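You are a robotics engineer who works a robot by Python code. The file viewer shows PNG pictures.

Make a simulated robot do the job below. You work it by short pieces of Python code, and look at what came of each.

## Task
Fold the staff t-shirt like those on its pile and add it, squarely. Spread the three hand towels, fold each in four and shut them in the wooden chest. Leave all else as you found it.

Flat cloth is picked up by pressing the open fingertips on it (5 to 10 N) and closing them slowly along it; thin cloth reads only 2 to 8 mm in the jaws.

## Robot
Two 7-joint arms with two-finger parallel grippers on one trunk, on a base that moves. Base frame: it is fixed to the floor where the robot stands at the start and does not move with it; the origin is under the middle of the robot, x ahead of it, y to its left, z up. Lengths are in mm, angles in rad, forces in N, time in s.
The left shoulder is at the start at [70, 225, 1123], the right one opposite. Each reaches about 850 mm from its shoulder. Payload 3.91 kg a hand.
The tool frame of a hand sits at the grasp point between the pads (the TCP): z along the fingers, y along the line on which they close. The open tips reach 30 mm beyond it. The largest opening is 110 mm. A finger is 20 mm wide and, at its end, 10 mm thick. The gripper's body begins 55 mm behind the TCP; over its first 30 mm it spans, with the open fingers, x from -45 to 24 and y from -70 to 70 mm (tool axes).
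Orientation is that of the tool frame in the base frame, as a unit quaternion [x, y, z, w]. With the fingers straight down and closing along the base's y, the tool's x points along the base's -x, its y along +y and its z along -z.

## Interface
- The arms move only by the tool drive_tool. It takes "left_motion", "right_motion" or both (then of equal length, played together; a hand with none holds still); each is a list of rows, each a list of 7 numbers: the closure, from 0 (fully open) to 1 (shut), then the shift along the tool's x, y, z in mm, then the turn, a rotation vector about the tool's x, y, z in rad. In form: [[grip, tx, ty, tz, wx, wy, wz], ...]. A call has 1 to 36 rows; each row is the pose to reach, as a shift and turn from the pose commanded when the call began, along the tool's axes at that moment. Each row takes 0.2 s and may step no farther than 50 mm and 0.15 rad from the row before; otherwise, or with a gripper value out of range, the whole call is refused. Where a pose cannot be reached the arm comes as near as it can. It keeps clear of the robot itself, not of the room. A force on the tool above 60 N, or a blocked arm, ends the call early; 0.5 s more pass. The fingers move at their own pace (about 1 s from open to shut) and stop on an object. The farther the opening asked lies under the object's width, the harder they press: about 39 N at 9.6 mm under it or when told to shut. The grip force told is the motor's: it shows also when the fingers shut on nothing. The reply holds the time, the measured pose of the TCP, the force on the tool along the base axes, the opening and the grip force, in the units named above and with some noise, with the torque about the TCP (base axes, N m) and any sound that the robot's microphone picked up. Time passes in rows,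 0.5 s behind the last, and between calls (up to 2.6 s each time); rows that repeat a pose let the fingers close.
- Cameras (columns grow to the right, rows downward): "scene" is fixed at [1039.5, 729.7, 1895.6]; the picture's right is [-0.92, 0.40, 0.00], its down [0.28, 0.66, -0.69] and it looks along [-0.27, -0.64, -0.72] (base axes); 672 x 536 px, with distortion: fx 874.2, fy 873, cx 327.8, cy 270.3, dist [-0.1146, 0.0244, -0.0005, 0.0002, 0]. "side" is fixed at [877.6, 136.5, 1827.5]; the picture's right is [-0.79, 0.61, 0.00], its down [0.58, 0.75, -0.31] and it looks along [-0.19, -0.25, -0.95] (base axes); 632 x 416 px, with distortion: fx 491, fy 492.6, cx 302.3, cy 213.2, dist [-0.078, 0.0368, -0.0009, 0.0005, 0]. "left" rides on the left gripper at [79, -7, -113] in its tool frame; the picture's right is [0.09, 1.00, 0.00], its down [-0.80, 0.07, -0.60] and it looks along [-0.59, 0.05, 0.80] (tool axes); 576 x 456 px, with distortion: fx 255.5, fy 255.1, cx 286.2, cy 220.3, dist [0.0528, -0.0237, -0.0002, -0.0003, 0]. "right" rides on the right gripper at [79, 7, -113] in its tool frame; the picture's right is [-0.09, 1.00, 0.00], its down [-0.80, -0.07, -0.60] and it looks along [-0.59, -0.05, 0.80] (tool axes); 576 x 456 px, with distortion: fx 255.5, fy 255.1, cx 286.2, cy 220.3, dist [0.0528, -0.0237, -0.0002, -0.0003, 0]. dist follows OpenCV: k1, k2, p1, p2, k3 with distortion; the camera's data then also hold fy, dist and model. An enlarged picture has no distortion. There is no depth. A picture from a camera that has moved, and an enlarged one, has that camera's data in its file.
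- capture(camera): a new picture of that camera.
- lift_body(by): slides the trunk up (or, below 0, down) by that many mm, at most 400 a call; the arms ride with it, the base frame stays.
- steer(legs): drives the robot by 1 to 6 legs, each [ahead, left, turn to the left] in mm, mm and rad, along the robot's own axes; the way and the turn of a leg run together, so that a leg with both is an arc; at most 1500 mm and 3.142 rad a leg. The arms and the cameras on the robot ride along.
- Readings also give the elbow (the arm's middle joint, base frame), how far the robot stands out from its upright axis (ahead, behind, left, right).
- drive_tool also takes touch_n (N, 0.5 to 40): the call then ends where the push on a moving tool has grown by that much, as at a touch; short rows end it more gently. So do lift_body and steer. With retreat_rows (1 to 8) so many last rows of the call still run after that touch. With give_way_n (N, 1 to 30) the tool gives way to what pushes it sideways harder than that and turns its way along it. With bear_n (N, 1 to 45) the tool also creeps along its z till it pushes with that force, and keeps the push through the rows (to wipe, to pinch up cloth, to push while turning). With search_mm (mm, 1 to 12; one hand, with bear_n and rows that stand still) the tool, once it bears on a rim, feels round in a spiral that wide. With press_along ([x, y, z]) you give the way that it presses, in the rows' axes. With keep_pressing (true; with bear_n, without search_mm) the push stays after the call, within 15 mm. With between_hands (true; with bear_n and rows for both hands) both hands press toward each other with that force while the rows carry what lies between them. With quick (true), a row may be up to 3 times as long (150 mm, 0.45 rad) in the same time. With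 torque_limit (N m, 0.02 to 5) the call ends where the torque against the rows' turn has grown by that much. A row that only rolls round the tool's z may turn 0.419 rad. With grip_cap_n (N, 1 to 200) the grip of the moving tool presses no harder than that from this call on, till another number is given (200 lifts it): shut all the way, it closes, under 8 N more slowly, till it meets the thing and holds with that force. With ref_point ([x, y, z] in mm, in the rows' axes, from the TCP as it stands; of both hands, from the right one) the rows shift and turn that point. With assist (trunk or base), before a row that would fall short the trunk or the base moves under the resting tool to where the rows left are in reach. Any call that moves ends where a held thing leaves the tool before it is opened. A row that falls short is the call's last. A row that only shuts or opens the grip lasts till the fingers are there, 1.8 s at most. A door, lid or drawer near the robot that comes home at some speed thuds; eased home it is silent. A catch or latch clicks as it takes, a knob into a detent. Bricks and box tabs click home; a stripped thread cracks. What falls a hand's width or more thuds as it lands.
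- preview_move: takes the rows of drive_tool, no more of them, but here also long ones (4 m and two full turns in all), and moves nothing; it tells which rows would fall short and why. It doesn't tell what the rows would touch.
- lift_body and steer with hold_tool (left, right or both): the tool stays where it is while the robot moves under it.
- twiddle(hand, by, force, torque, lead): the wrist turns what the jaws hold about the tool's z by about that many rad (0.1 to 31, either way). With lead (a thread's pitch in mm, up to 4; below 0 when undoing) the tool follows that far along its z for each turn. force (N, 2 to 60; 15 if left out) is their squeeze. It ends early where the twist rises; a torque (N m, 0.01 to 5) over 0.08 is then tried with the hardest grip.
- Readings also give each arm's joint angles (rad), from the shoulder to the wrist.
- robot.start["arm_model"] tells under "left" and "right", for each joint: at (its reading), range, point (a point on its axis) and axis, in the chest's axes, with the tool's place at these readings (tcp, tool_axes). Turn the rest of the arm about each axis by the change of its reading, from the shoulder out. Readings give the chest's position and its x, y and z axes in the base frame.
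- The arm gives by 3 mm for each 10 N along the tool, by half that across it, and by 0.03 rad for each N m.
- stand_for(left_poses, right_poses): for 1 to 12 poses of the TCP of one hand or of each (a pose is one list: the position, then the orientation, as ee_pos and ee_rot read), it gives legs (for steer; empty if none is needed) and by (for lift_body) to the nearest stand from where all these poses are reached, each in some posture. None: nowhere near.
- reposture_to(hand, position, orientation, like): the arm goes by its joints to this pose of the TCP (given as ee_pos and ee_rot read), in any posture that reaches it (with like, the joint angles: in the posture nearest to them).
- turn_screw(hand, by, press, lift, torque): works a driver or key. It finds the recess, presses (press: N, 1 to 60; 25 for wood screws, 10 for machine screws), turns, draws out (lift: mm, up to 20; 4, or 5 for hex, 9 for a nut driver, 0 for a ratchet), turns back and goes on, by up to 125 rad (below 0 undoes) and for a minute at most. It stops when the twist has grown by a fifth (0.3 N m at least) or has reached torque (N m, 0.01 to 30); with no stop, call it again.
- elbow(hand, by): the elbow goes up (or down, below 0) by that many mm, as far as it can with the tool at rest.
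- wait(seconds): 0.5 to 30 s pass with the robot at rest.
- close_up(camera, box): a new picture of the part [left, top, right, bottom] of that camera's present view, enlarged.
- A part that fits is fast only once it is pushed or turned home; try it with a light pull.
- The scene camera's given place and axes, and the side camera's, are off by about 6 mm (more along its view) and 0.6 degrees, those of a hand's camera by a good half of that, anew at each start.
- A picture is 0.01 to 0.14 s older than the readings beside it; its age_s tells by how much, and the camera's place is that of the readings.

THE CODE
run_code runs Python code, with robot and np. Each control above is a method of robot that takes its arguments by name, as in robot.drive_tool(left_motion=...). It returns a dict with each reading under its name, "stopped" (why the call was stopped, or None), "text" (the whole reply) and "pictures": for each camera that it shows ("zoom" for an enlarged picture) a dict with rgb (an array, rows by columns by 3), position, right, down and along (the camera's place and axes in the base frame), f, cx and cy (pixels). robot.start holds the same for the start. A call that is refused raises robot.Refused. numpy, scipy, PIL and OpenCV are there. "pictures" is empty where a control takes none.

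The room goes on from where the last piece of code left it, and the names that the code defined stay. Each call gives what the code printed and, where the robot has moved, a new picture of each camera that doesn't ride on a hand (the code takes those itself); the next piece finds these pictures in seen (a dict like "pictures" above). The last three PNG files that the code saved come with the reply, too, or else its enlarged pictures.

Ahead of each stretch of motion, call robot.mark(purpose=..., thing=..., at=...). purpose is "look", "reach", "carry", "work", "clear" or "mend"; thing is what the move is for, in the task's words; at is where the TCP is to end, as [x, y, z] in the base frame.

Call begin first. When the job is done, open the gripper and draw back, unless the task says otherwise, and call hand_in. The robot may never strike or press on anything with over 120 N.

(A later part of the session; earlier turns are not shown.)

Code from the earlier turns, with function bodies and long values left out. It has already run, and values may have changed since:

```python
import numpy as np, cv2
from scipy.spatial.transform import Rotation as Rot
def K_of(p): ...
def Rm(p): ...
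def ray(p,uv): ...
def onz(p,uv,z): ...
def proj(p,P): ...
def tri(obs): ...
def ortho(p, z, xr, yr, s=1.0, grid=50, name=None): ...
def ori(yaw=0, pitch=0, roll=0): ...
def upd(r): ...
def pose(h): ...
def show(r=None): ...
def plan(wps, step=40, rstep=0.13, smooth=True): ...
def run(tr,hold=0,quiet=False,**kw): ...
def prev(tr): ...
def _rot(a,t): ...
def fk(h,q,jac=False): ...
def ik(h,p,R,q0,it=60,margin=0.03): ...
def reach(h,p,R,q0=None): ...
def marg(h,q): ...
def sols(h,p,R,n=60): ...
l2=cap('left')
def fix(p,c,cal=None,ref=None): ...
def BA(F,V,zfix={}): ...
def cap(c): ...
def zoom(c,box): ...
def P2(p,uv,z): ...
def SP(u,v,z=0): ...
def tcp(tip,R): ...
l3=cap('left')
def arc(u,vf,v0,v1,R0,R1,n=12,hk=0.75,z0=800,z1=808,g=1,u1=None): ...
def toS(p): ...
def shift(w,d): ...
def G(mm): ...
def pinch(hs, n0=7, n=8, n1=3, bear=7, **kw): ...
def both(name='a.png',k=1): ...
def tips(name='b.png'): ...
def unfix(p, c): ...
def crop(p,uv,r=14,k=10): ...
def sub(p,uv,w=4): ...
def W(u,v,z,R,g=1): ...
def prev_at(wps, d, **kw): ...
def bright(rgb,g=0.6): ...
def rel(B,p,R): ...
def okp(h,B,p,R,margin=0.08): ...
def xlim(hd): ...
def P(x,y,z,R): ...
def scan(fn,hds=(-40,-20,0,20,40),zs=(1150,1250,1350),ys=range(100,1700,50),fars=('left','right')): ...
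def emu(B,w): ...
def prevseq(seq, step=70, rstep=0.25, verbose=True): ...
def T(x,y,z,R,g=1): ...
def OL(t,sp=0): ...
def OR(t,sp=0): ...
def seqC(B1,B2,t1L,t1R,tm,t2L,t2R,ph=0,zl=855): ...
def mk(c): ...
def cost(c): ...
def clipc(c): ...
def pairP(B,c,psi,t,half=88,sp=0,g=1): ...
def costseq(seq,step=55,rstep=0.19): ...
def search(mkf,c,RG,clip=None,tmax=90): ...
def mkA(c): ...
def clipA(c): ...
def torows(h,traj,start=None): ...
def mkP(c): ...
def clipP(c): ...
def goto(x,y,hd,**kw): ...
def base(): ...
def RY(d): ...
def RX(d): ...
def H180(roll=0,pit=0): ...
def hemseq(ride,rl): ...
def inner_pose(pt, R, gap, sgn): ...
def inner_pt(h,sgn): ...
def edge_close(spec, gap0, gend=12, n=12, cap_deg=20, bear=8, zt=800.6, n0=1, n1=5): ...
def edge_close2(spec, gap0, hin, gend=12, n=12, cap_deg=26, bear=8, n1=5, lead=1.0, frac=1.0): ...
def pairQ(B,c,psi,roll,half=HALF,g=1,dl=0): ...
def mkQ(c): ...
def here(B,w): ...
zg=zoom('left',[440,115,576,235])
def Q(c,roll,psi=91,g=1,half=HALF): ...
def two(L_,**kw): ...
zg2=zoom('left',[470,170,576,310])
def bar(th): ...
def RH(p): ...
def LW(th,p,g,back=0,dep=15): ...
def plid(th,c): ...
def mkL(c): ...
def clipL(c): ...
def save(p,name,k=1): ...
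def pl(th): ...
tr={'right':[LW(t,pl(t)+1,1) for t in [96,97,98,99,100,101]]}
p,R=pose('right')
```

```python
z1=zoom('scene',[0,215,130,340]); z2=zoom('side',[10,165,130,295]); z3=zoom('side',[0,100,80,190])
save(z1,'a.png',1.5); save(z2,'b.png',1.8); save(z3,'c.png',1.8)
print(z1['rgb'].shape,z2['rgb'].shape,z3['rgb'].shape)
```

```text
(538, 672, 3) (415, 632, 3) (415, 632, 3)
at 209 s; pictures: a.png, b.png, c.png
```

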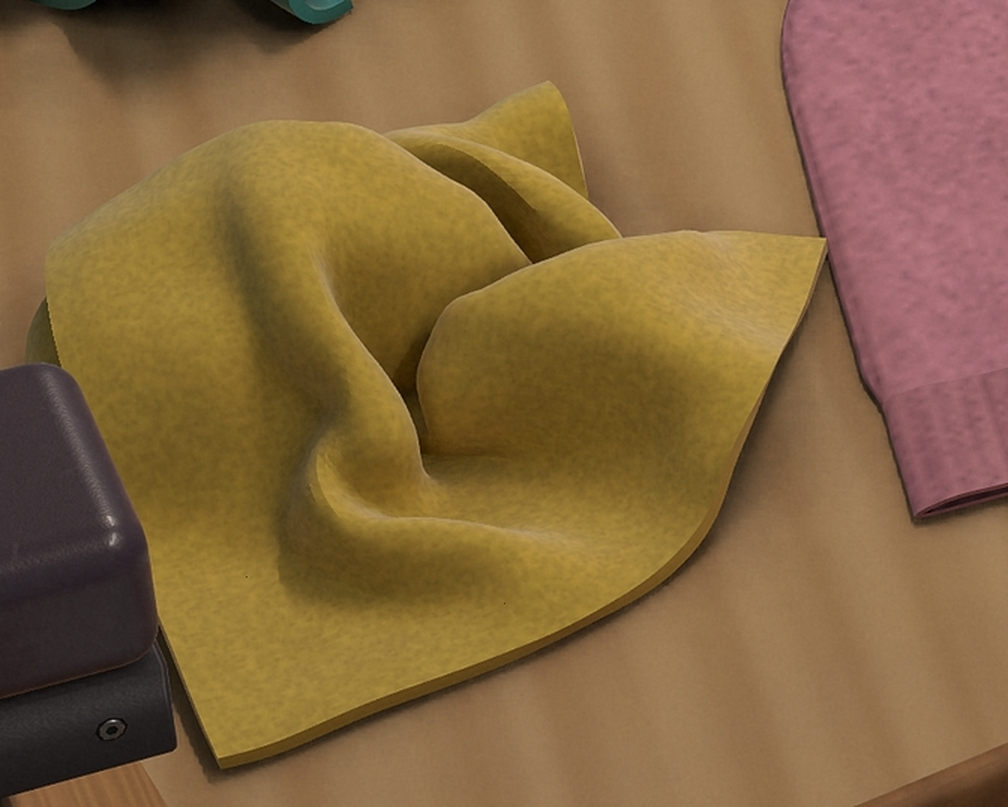

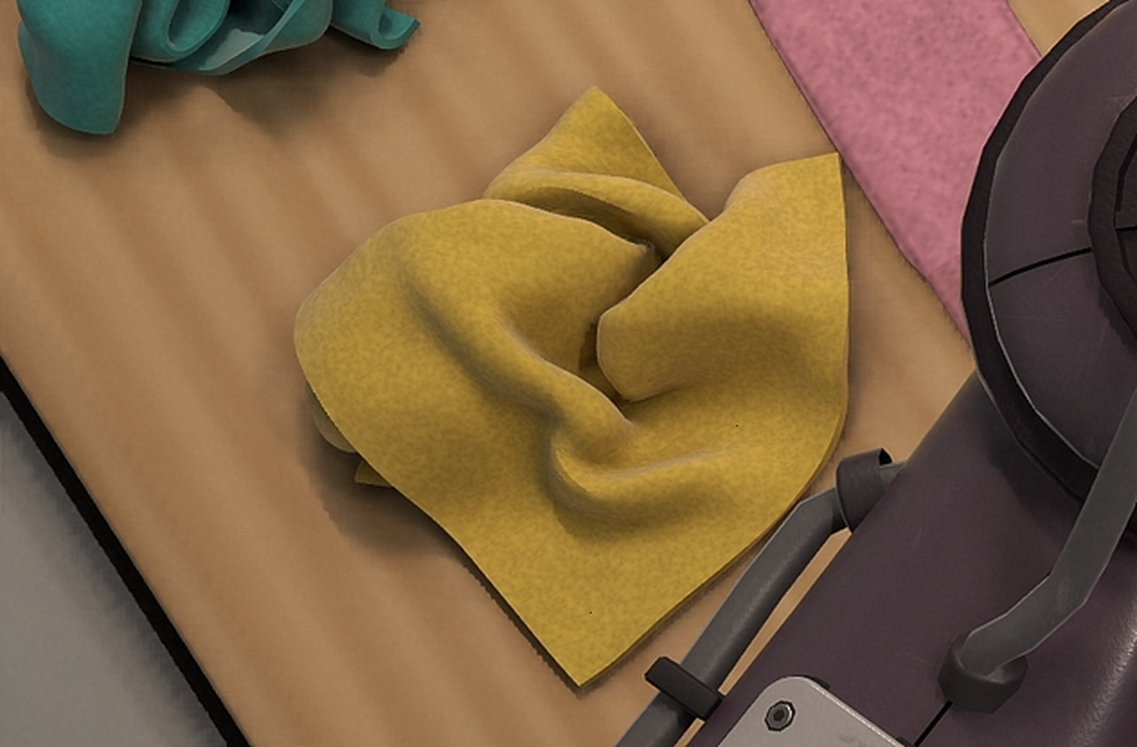

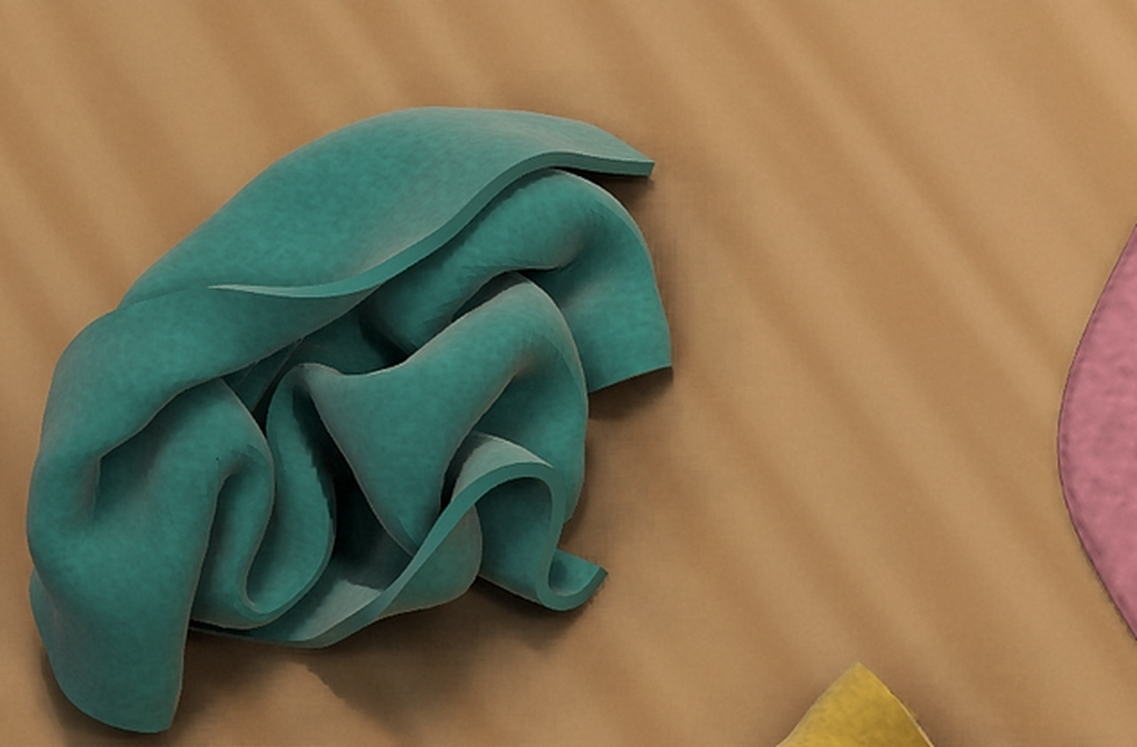

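```python
print(robot.start['text'][:1500])
B1=(405,470,-25,1413)
wl=T(1050,470,1010,ori(-144,0),G(50)); wr=T(930,310,1010,ori(36,0),G(50))
print(emu(B1,wl)[0],emu(B1,wr)[0])
p,R=pose('right'); pl_,Rl=pose('left')
up=(p-R.apply([0,0,60]),R,G(20))
el=emu(B1,wl); er=emu(B1,wr)
mid=(np.array([1060,170,1260.]),ori(-110,0),G(30))
mid2=(np.array([930,400,1150.]),ori(-190,0),G(40))
tr=plan({'right':[up,mid,mid2,er],'left':[(pl_+[0,30,0],Rl,None),(pl_*0.6+el[0]*0.4,ori(-65),None),(pl_*0.25+el[0]*0.75,ori(-78),None),el]},step=[25,45,45,45])
prev(tr)
```

```text
clock: 0.0
left_ee_pos: [575.4, 214.7, 1117.0]
left_ee_rot: [0.001, 1.0, 0.0, -0.001]
left_ft_force: [0.0, 0.0, 0.0]
left_ft_torque: [0.0, 0.0, 0.0]
left_opening: 110.2
left_gripper_force: 0.1
left_joint angles: [2.447, 0.171, -2.548, 1.082, -1.463, 1.08, 2.084]
left_elbow: [273.0, 265.0, 1341.0]
right_ee_pos: [411.0, -167.5, 1101.8]
right_ee_rot: [0.0, 1.0, 0.0, -0.001]
right_ft_force: [0.0, 0.0, 0.0]
right_ft_torque: [0.0, 0.0, 0.0]
right_opening: 110.2
right_gripper_force: 0.0
right_joint angles: [2.787, 0.539, -2.271, 1.943, -1.302, 0.929, 2.728]
right_elbow: [174.0, -366.0, 1367.0]
trunk travel left (down, up): [-618.0, 322.0]
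robot x, y, heading: [1.1, -2.0, 0.003]
stands out: [630.0, 260.0, 340.0, 440.0]
chest position: [4.5, -0.2, 1122.4]
chest axes: [[1.0, 0.0, -0.004], [0.0, 1.0, 0.0002], [0.004, -0.0002, 1.0]]
[ 747.40679773  807.89844152 1040.2       ] [ 822.17812389  622.40114023 1040.2       ]
28 rows: every row is in reach
at 209 s; pictures: scene, side
```

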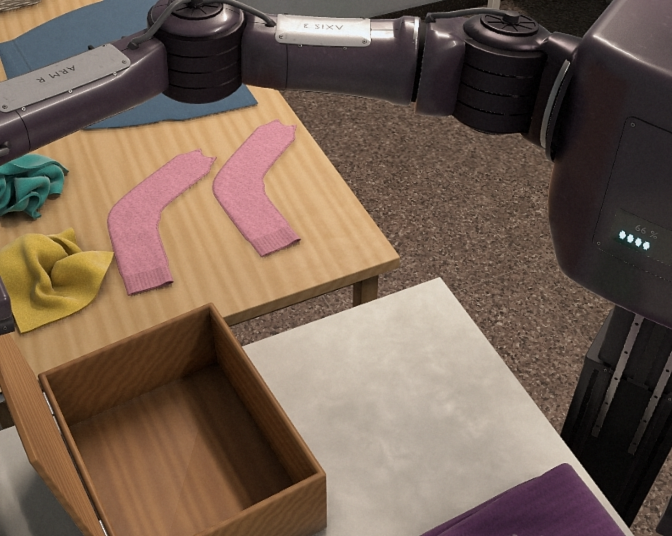

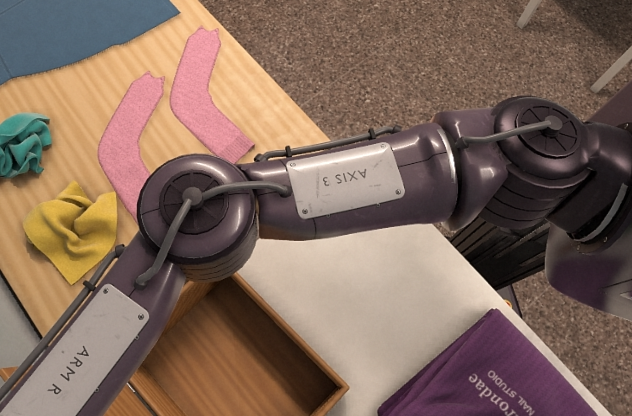

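```python
robot.mark(purpose='clear',thing='wooden chest',at=[1160,100,1260])
up=(p-R.apply([0,0,62]),R,G(20))
mid=(np.array([1100,200,1265.]),ori(-100,0),G(30))
mid2=(np.array([1010,420,1090.]),ori(-130,0),G(45))
tr=plan({'right':[up,mid,mid2]},step=[25,45,45])
if 'every row' in prev(tr)['text']:
    r=run({'right':tr['right'][:4]},quiet=True)
    robot.mark(purpose='reach',thing='green hand towel',at=[940,300,830])
    r=run({'right':tr['right'][4:]})
    g1=cap('right'); save(g1,'a.png',2)
```

```text
13 rows: every row is in reach
t 213.8 stopped None base [409.9, 259.7, 0.59] chestz 1414.8
  left [588.3, 533.1, 1111.0] z [-0.01 -0.   -1.  ] y [ 0.82  0.57 -0.01] F [1.1, 0.4, 1.0] open 59.8 gf 0.0 q [ 1.79  0.68 -1.96  2.38 -1.27 -0.06  1.68] el [445.0, 764.0, 1462.0]
  right [1009.3, 420.4, 1090.0] z [-0. -0. -1.] y [ 0.77 -0.64  0.  ] F [3.0, -1.3, -0.6] open 45.9 gf 0.1 q [ 1.72  0.45 -2.08  1.22 -1.2   0.27 -1.07] el [885.0, 171.0, 1448.0]
  > right joints allow a turn about the tool's z of: [4.189, -2.094]
at 214 s; pictures: scene, side, a.png
```

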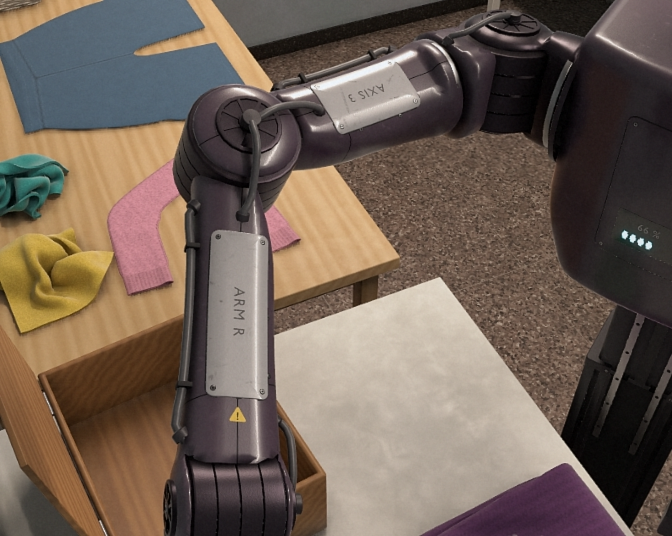

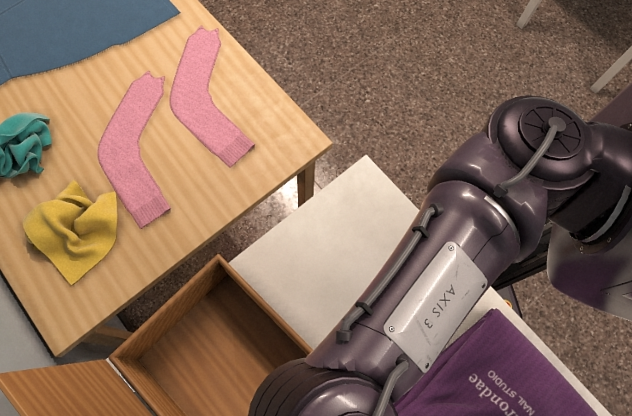

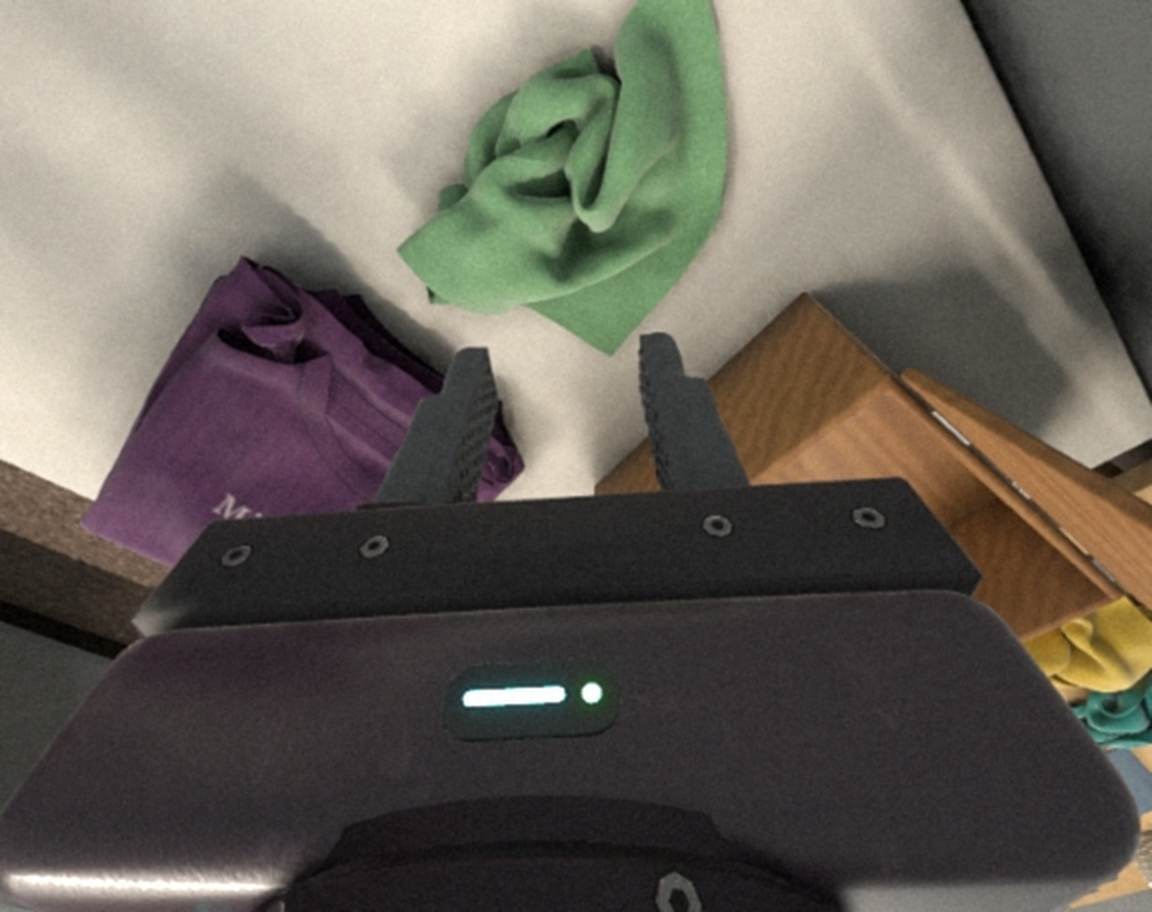

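```python
gz1=zoom('right',[180,0,390,185]); save(bright(gz1['rgb'],0.9),'a.png',2)
ortho(gz1,804,(840,1180),(260,540),3,50,'b.png')
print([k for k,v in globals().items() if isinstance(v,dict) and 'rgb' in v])
```

```text
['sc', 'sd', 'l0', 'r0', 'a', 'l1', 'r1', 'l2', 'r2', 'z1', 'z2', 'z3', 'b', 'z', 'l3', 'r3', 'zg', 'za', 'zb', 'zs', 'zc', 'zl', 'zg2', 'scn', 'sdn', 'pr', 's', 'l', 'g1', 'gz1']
at 214 s; pictures: a.png, b.png
```

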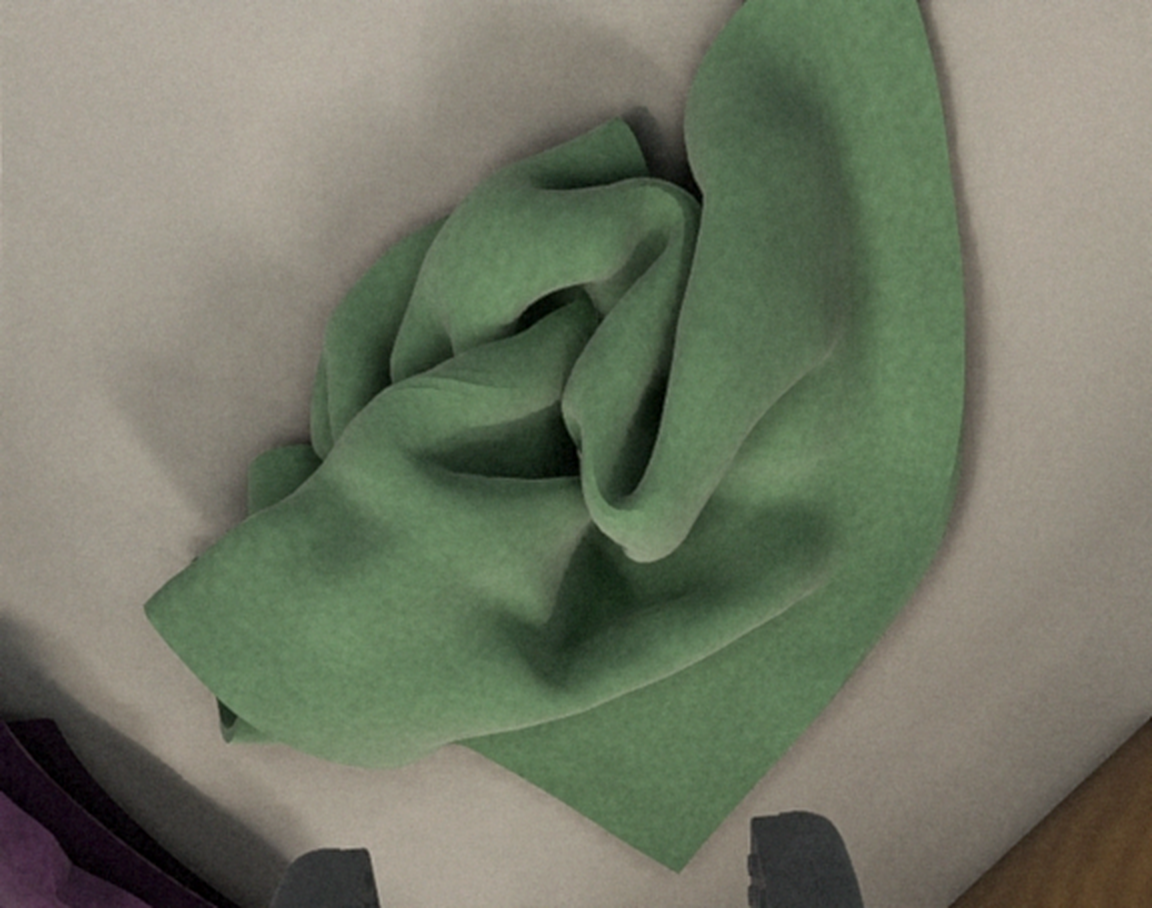

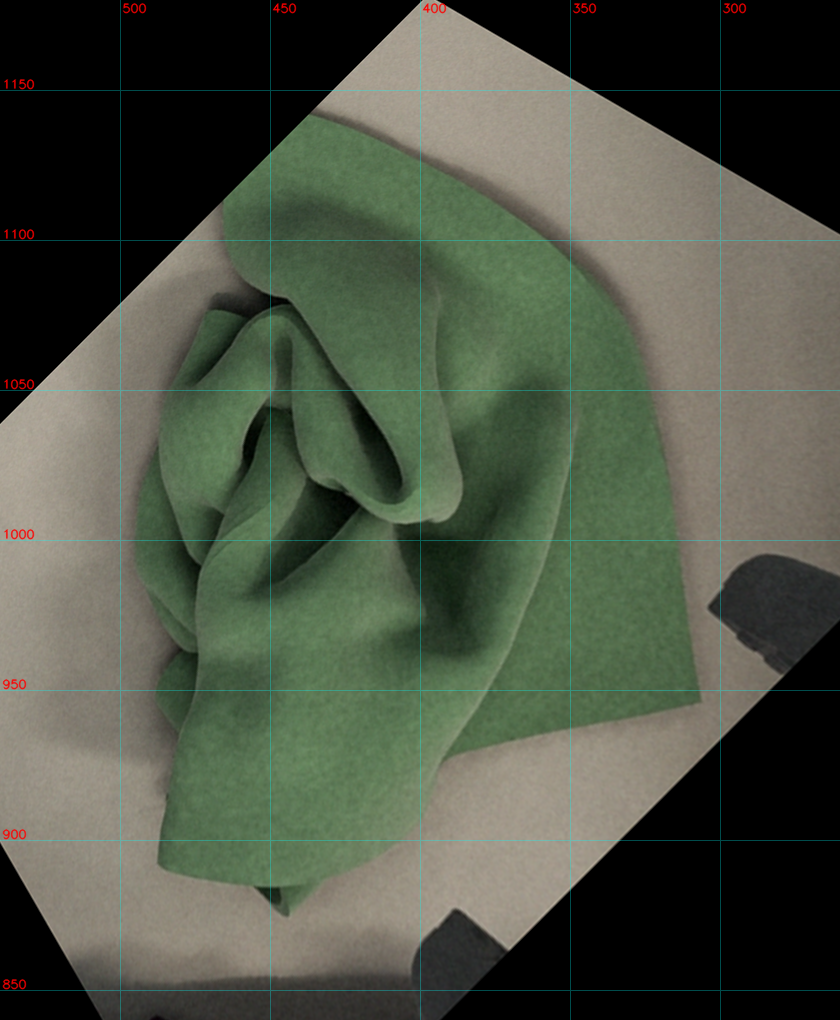

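```python
names=['zg','za','zb','zs','zc','zl','zg2','l0','l1','l2','l3','r0','r1','r2','r3']
ims=[]
for n in names:
    im=cv2.resize(np.ascontiguousarray(globals()[n]['rgb']),(400,316)); cv2.putText(im,n,(5,20),0,0.7,(255,0,0),2); ims.append(im)
ims.append(np.zeros_like(ims[0]))
save(np.vstack([np.hstack(ims[i*4:i*4+4]) for i in range(4)]),'a.png')
```

```text
at 214 s; pictures: a.png
```

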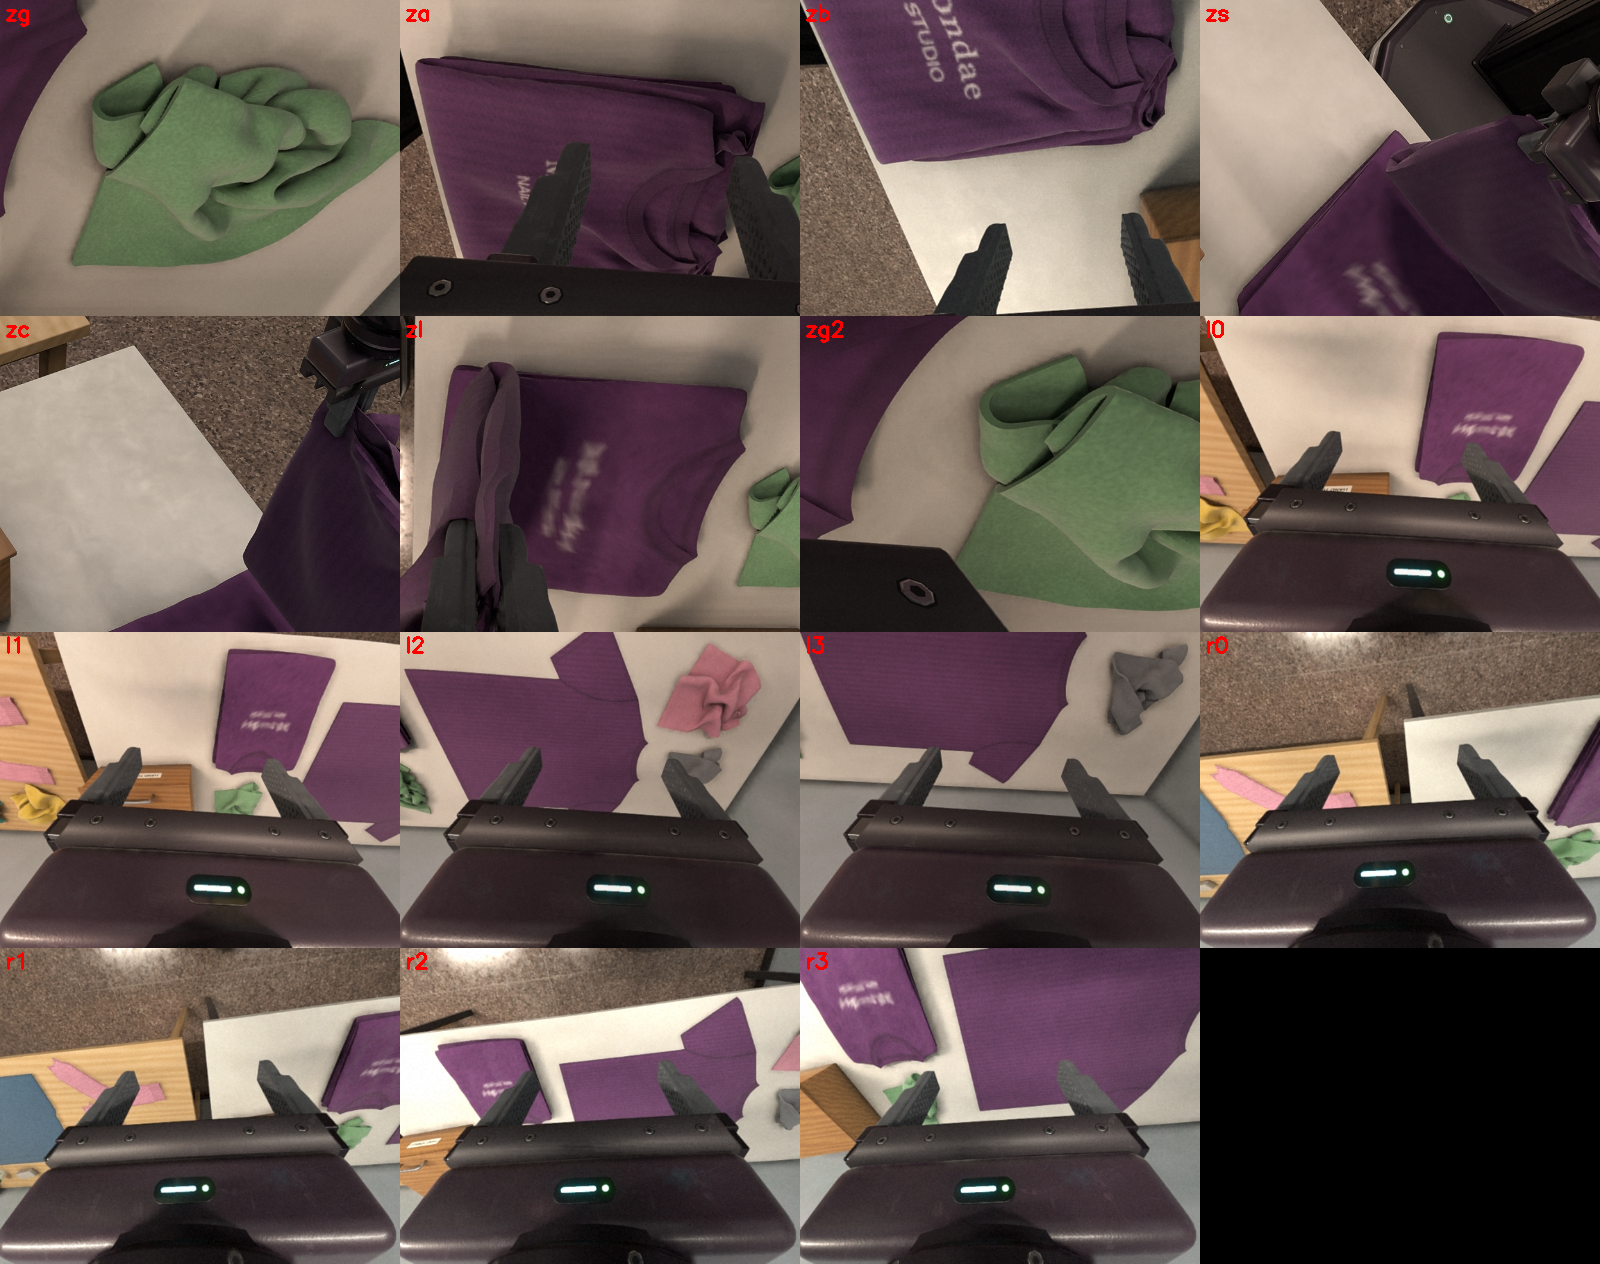

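```python
save(zg,'a.png',2); save(zg2,'b.png',1.6)
o1=ortho(l2,815,(400,1020),(1300,1720),1.6,50); o2=ortho(l3,815,(400,1020),(1300,1720),1.6,50)
save(np.hstack([o1,o2]),'c.png')
```

```text
at 214 s; pictures: a.png, b.png, c.png
```

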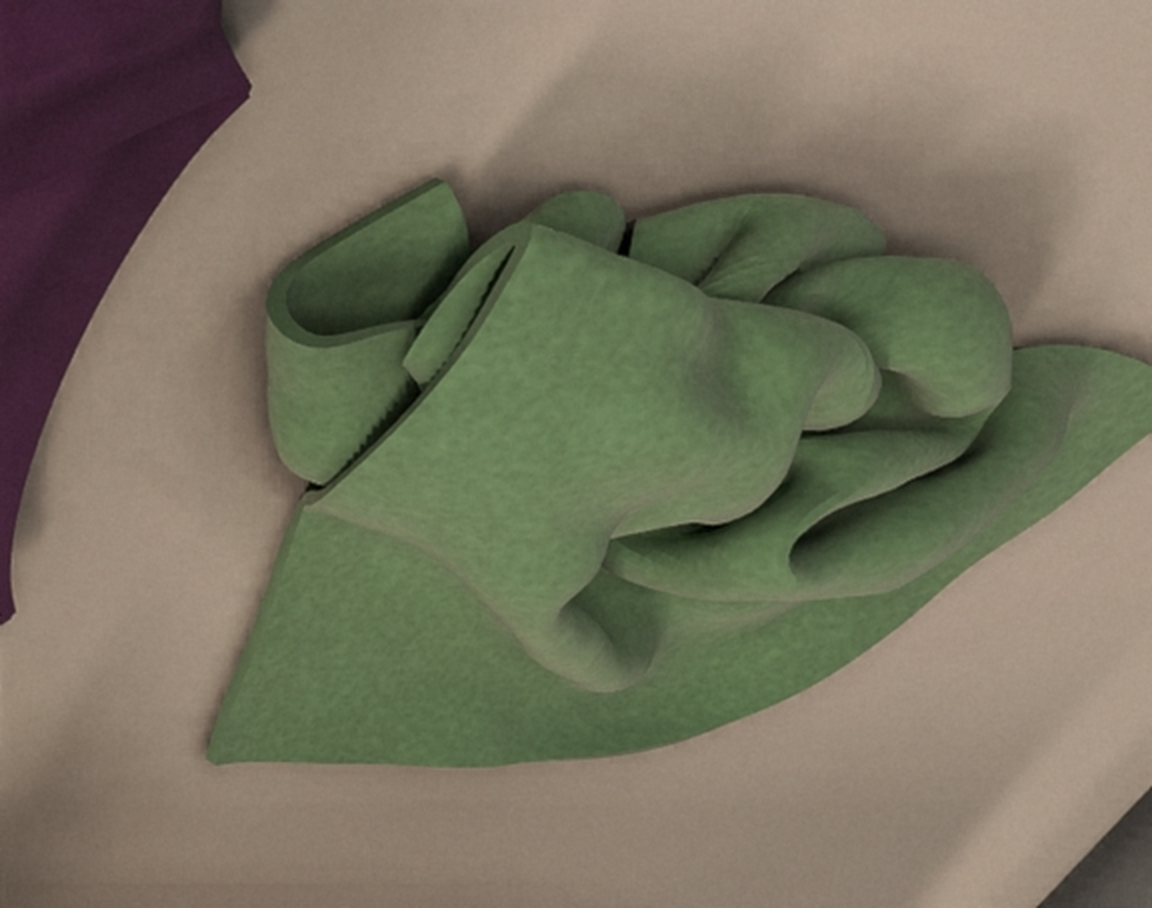

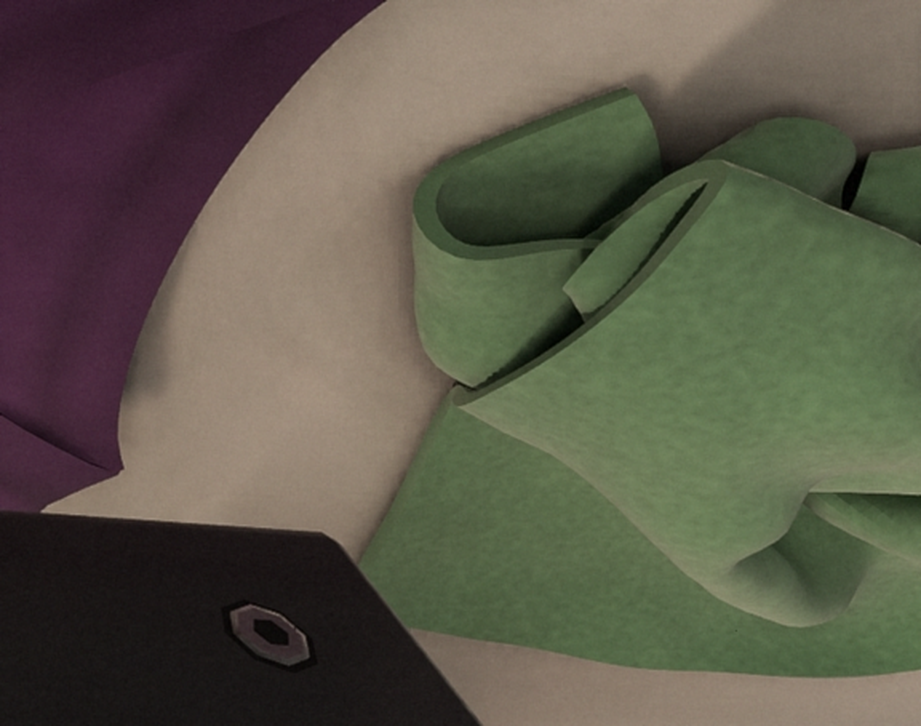

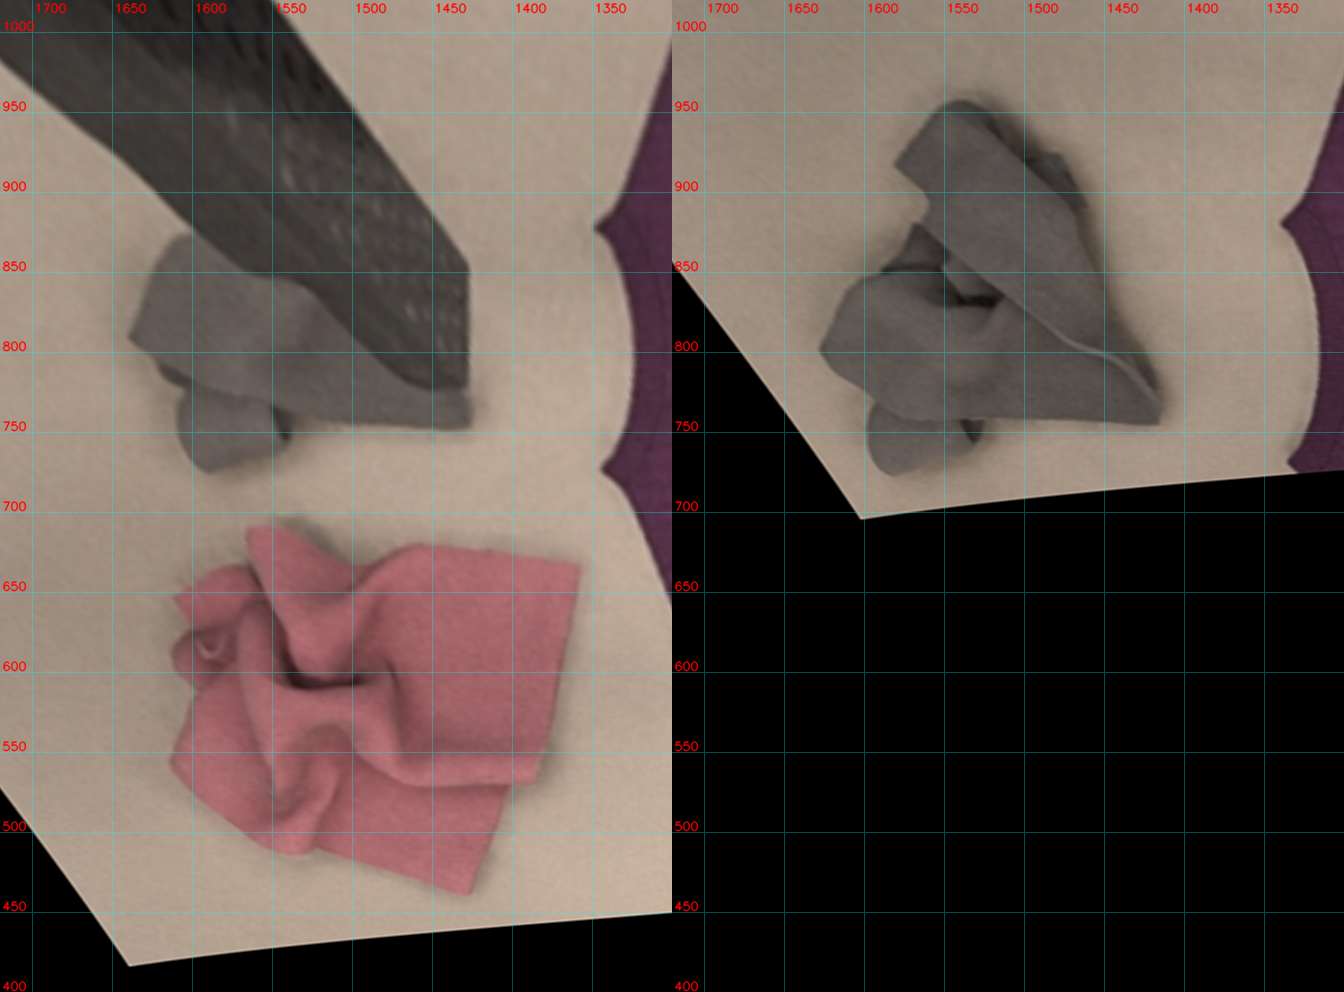

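```python
def EP(edge,nout,yaw,gap=44,out=5,lean=5,h=0,zt=800.,g=None,ex=0):
    """edge pinch pose: outer finger 'out' mm outside the edge point, top leaning outward"""
    n=np.r_[nout,0]; n=n/np.linalg.norm(n); ax=np.cross([0,0,1],n)
    R=Rot.from_rotvec(ax*np.radians(lean))*Rot.from_rotvec(n*np.radians(ex))*ori(yaw,0)
    s=np.sign(R.apply([0,1,0])@n)
    po=np.r_[edge[:2],zt+h]+n*(out+5)
    return (po-R.apply([0,s*(gap/2+5),30]),R,G(gap) if g is None else g)
def uv_(a): return np.array([np.cos(np.radians(a)),np.sin(np.radians(a))])
wA=lambda h:EP([964,309],uv_(-83),7,h=h); wB=lambda h:EP([1145,447],uv_(-22),-112,h=h)
for B in [(450,370,-15,1413),(450,370,-15,1350),(450,370,-15,1300),(450,370,-15,1260),(435,400,-25,1300)]:
    print(B); prevseq([(B,wB(120),wA(120)),(B,wB(0),wA(0))])
```

```text
(450, 370, -15, 1413)
  wp rows [12, 14] left hand would fall short: row 13..14 (row 13: the arm is stretched; short by 9.0 mm and 0.0 rad; the last pose is in reach with the trunk moved by -100.0 mm) | right hand would fall short: row 14 (row 14: the arm would meet the robot's body; short by 55.0 mm and 0.0 rad; the last pose is in reach with the trunk moved by -100.0 mm)
(450, 370, -15, 1350)
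  wp rows [12, 14] left hand would fall short: row 13..14 (row 13: joint 3 at its end; short by 19.0 mm and 0.0 rad; the last pose is in reach with the trunk moved by -150.0 mm) | right hand would fall short: row 14 (row 14: the arm would meet the robot's body; short by 13.0 mm and 0.0 rad; the last pose is in reach with the trunk moved by -50.0 mm)
(450, 370, -15, 1300)
  wp rows [12, 14] left hand would fall short: row 14 (row 14: joint 3 at its end; short by 47.0 mm and 0.0 rad; another posture of the arm reaches the last pose)
(450, 370, -15, 1260)
  wp rows [12, 14] left hand would fall short: row 14 (row 14: joint 3 at its end; short by 8.0 mm and 0.0 rad; another posture of the arm reaches the last pose)
(435, 400, -25, 1300)
  wp rows [12, 14] right hand would fall short: row 12..14 (row 12: the arm would meet the robot's body; short by 9.0 mm and 0.07 rad; no clear posture reaches the last pose from here; it does with the base 100.0 mm ahead and 0.0 to the left; it does with the tool turned by [0.244, 0.087, -0.017] rad about the base axes)
at 214 s; pictures: scene, side
```

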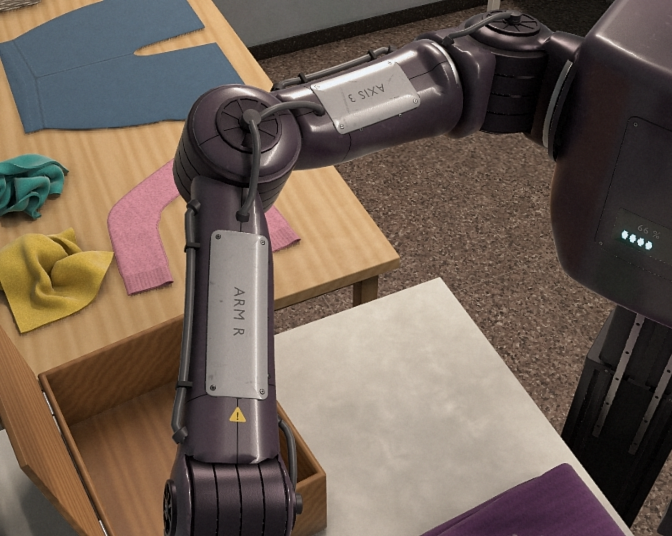

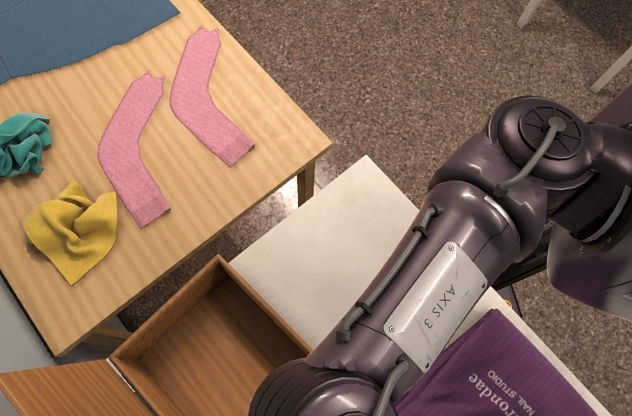

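```python
def mk(c):
    B=(c['x'],c['y'],c['hd'],c['z']); return [(B,wB(150),wA(150)),(B,wB(-8),wA(-8))]
def clipB(c): c['x']=min(c['x'],xlim(c['hd'])+42); return c
cG=search(mk,dict(x=455,y=370,hd=-12,z=1260),dict(x=(400,480),y=(280,480),hd=(-30,10),z=(1200,1330)),clipB,tmax=60)
for dz in(-25,25):
  for dy in(-25,25):
    c=dict(cG); c['z']+=dz; c['y']+=dy; print(dz,dy,costseq(mk(c)))
```

```text
0 {'x': 455, 'y': 305, 'hd': -12, 'z': 1246}
  wp rows [17, 20] every row is in reach
-25 -25 0
-25 25 0
25 -25 19.2
25 25 11.399999999999999
at 214 s; pictures: scene, side
```

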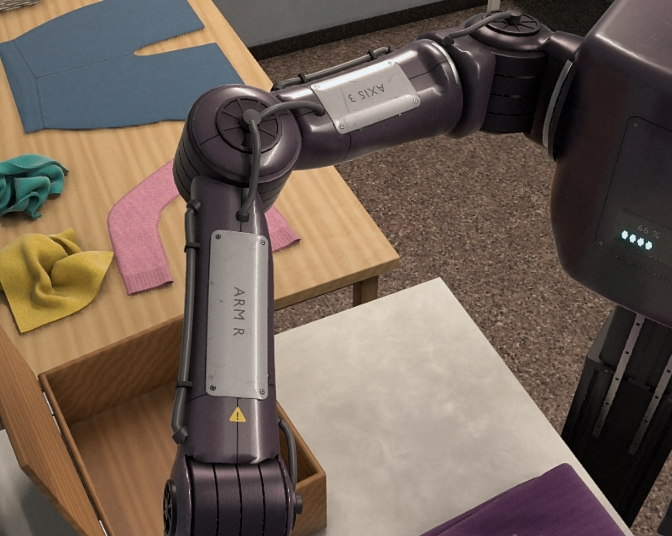

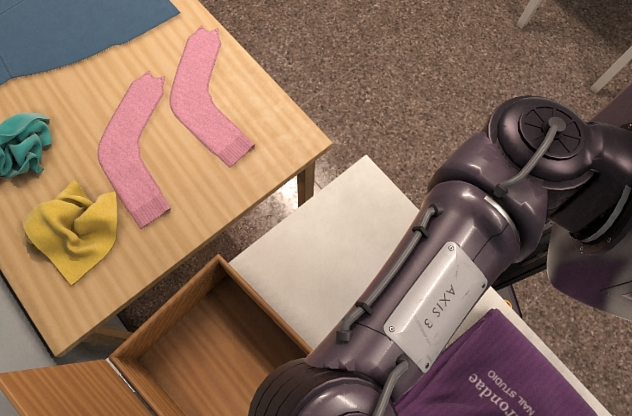

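```python
sc_=cap('scene'); sd_=cap('side'); B=base()
def wire(p,im):
    for dz,col in((-200,(255,0,0)),(-250,(0,255,0)),(-300,(0,128,255))):
        pts=np.array([[110,-110,dz],[110,110,dz],[-80,110,dz],[-80,-110,dz]],float)
        P=Rot.from_euler('z',B[2],degrees=True).apply(pts)+[B[0],B[1],B[3]]
        cv2.polylines(im,[np.int32(proj(p,P))],True,col,1)
    return im
a=wire(sc_,sc_['rgb'].copy()); b=wire(sd_,sd_['rgb'].copy())
save(a,'a.png',1.5); save(b,'b.png',1.5); save(cap('left'),'c.png',1.5)
```

```text
at 214 s; pictures: a.png, b.png, c.png
```

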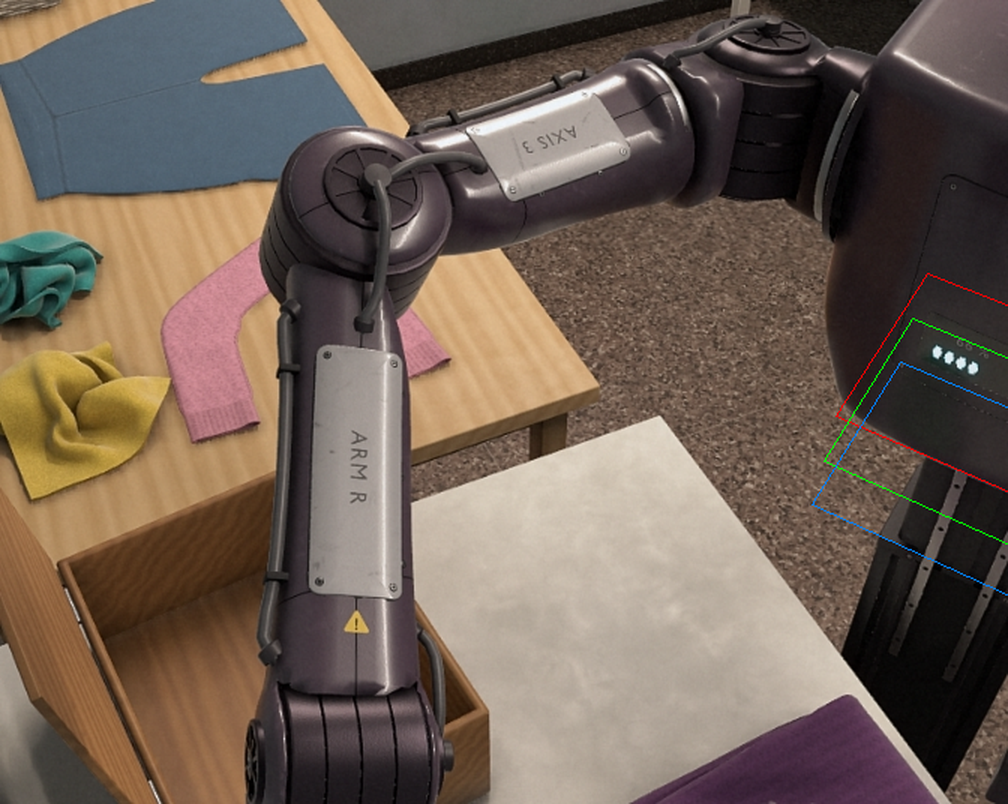

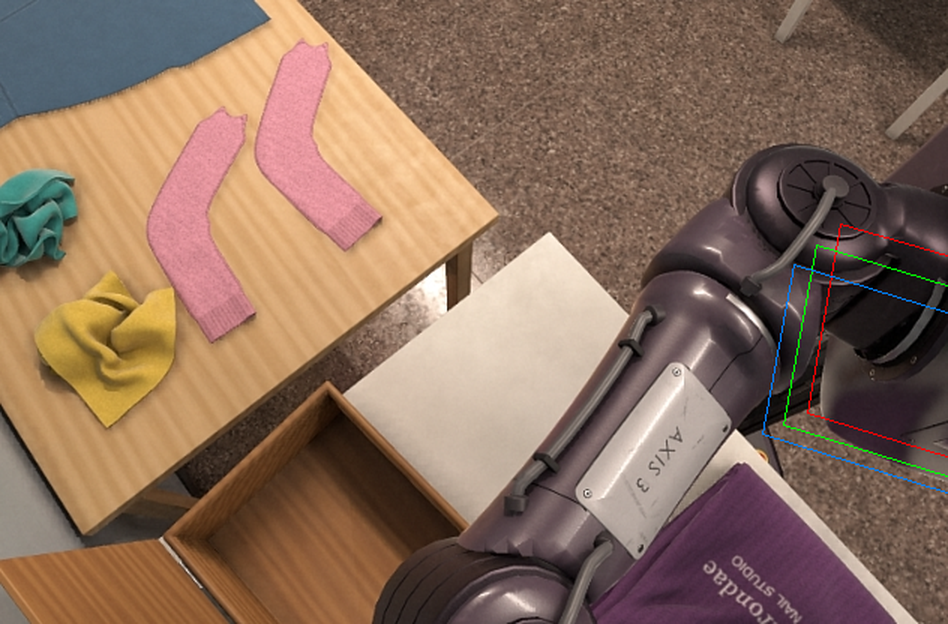

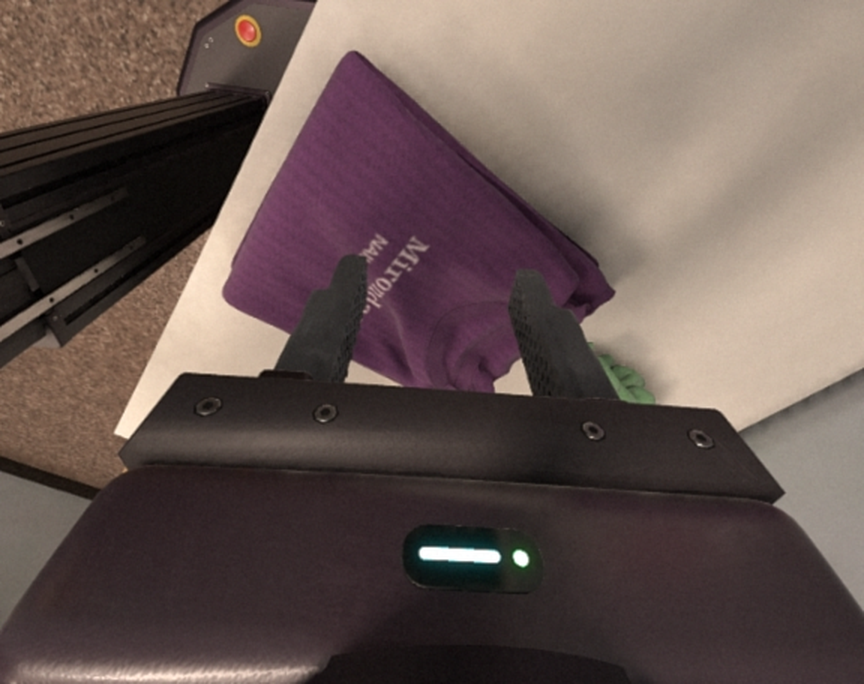

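```python
lc=cap('left')
def vl(p,uv):
    v=ray(p,np.array(uv)/1.5)[0]; return np.array(p['position'][:2]),v[:2]/np.linalg.norm(v[:2])
def isect(a,b):
    t=np.linalg.solve(np.c_[a[1],-b[1]],b[0]-a[0]); return a[0]+t[0]*a[1]
for u1,u2 in(((925,560),(60,222)),((980,612),(70,280)),((925,560),(70,280)),((980,612),(60,222))):
    q=isect(vl(sc_,u1),vl(lc,u2)); print(Rot.from_euler('z',-B[2],degrees=True).apply([q[0]-B[0],q[1]-B[1],0]).round())
```

```text
[-193.  -40.    0.]
[36. 36.  0.]
[-64. -30.   0.]
[-43.  36.   0.]
at 214 s; pictures: none, as the robot has not moved
```

```python
BG=(450,320,-12,1230)
el=emu(BG,wB(140)); er=emu(BG,wA(140))
p,R=pose('right'); pl_,Rl=pose('left')
def lerp(a,b,t): return a*(1-t)+b*t
midr=(lerp(p,er[0],0.5),ori(-217,0),G(44)); midl=(lerp(pl_,el[0],0.5),ori(-60,0),G(50))
tr=plan({'right':[midr,er],'left':[midl,el]},step=45,rstep=0.14)
print(er[0],el[0])
if 'every row' in prev(tr)['text']:
    r=run(tr,quiet=True)
    goto(*BG[:3]); 
    r=upd(robot.lift_body(by=BG[3]-base()[3])); show(r)
    a,b=both('a.png',1.3)
```

```text
[ 766.68991312  628.20902563 1157.039046  ] [ 792.16464668  839.7902155  1157.039046  ]
23 rows: every row is in reach
t 222.4 stopped None base [445.7, 320.5, -0.216] chestz 1414.6
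  left [1131.3, 445.5, 1157.4] z [-0.08  0.03 -1.  ] y [ 0.92 -0.37 -0.08] F [0.6, 0.4, 1.5] open 43.9 gf 0.1 q [ 1.8   0.23 -2.38  0.7  -1.32  0.74  0.27] el [860.0, 514.0, 1468.0]
  right [961.4, 315.9, 1156.6] z [-0.01  0.09 -1.  ] y [-0.12  0.99  0.09] F [2.6, -1.5, -2.9] open 45.9 gf 0.0 q [ 1.79 -0.13 -1.89  1.15 -1.26  0.38  2.56] el [764.0, 79.0, 1474.0]
t 225.1 stopped None base [445.8, 320.5, -0.216] chestz 1230.2
  left [1131.5, 444.0, 974.0] z [-0.08  0.03 -1.  ] y [ 0.92 -0.37 -0.08] F [1.0, -0.3, 1.1] open 43.9 gf 0.0 q [ 1.8   0.22 -2.38  0.69 -1.33  0.74  0.26] el [860.0, 512.0, 1283.0]
  right [961.5, 315.1, 972.7] z [-0.01  0.09 -1.  ] y [-0.12  0.99  0.09] F [1.0, -1.3, 0.2] open 45.9 gf 0.2 q [ 1.79 -0.14 -1.89  1.15 -1.26  0.38  2.56] el [764.0, 80.0, 1289.0]
at 225 s; pictures: scene, side, a.png
```

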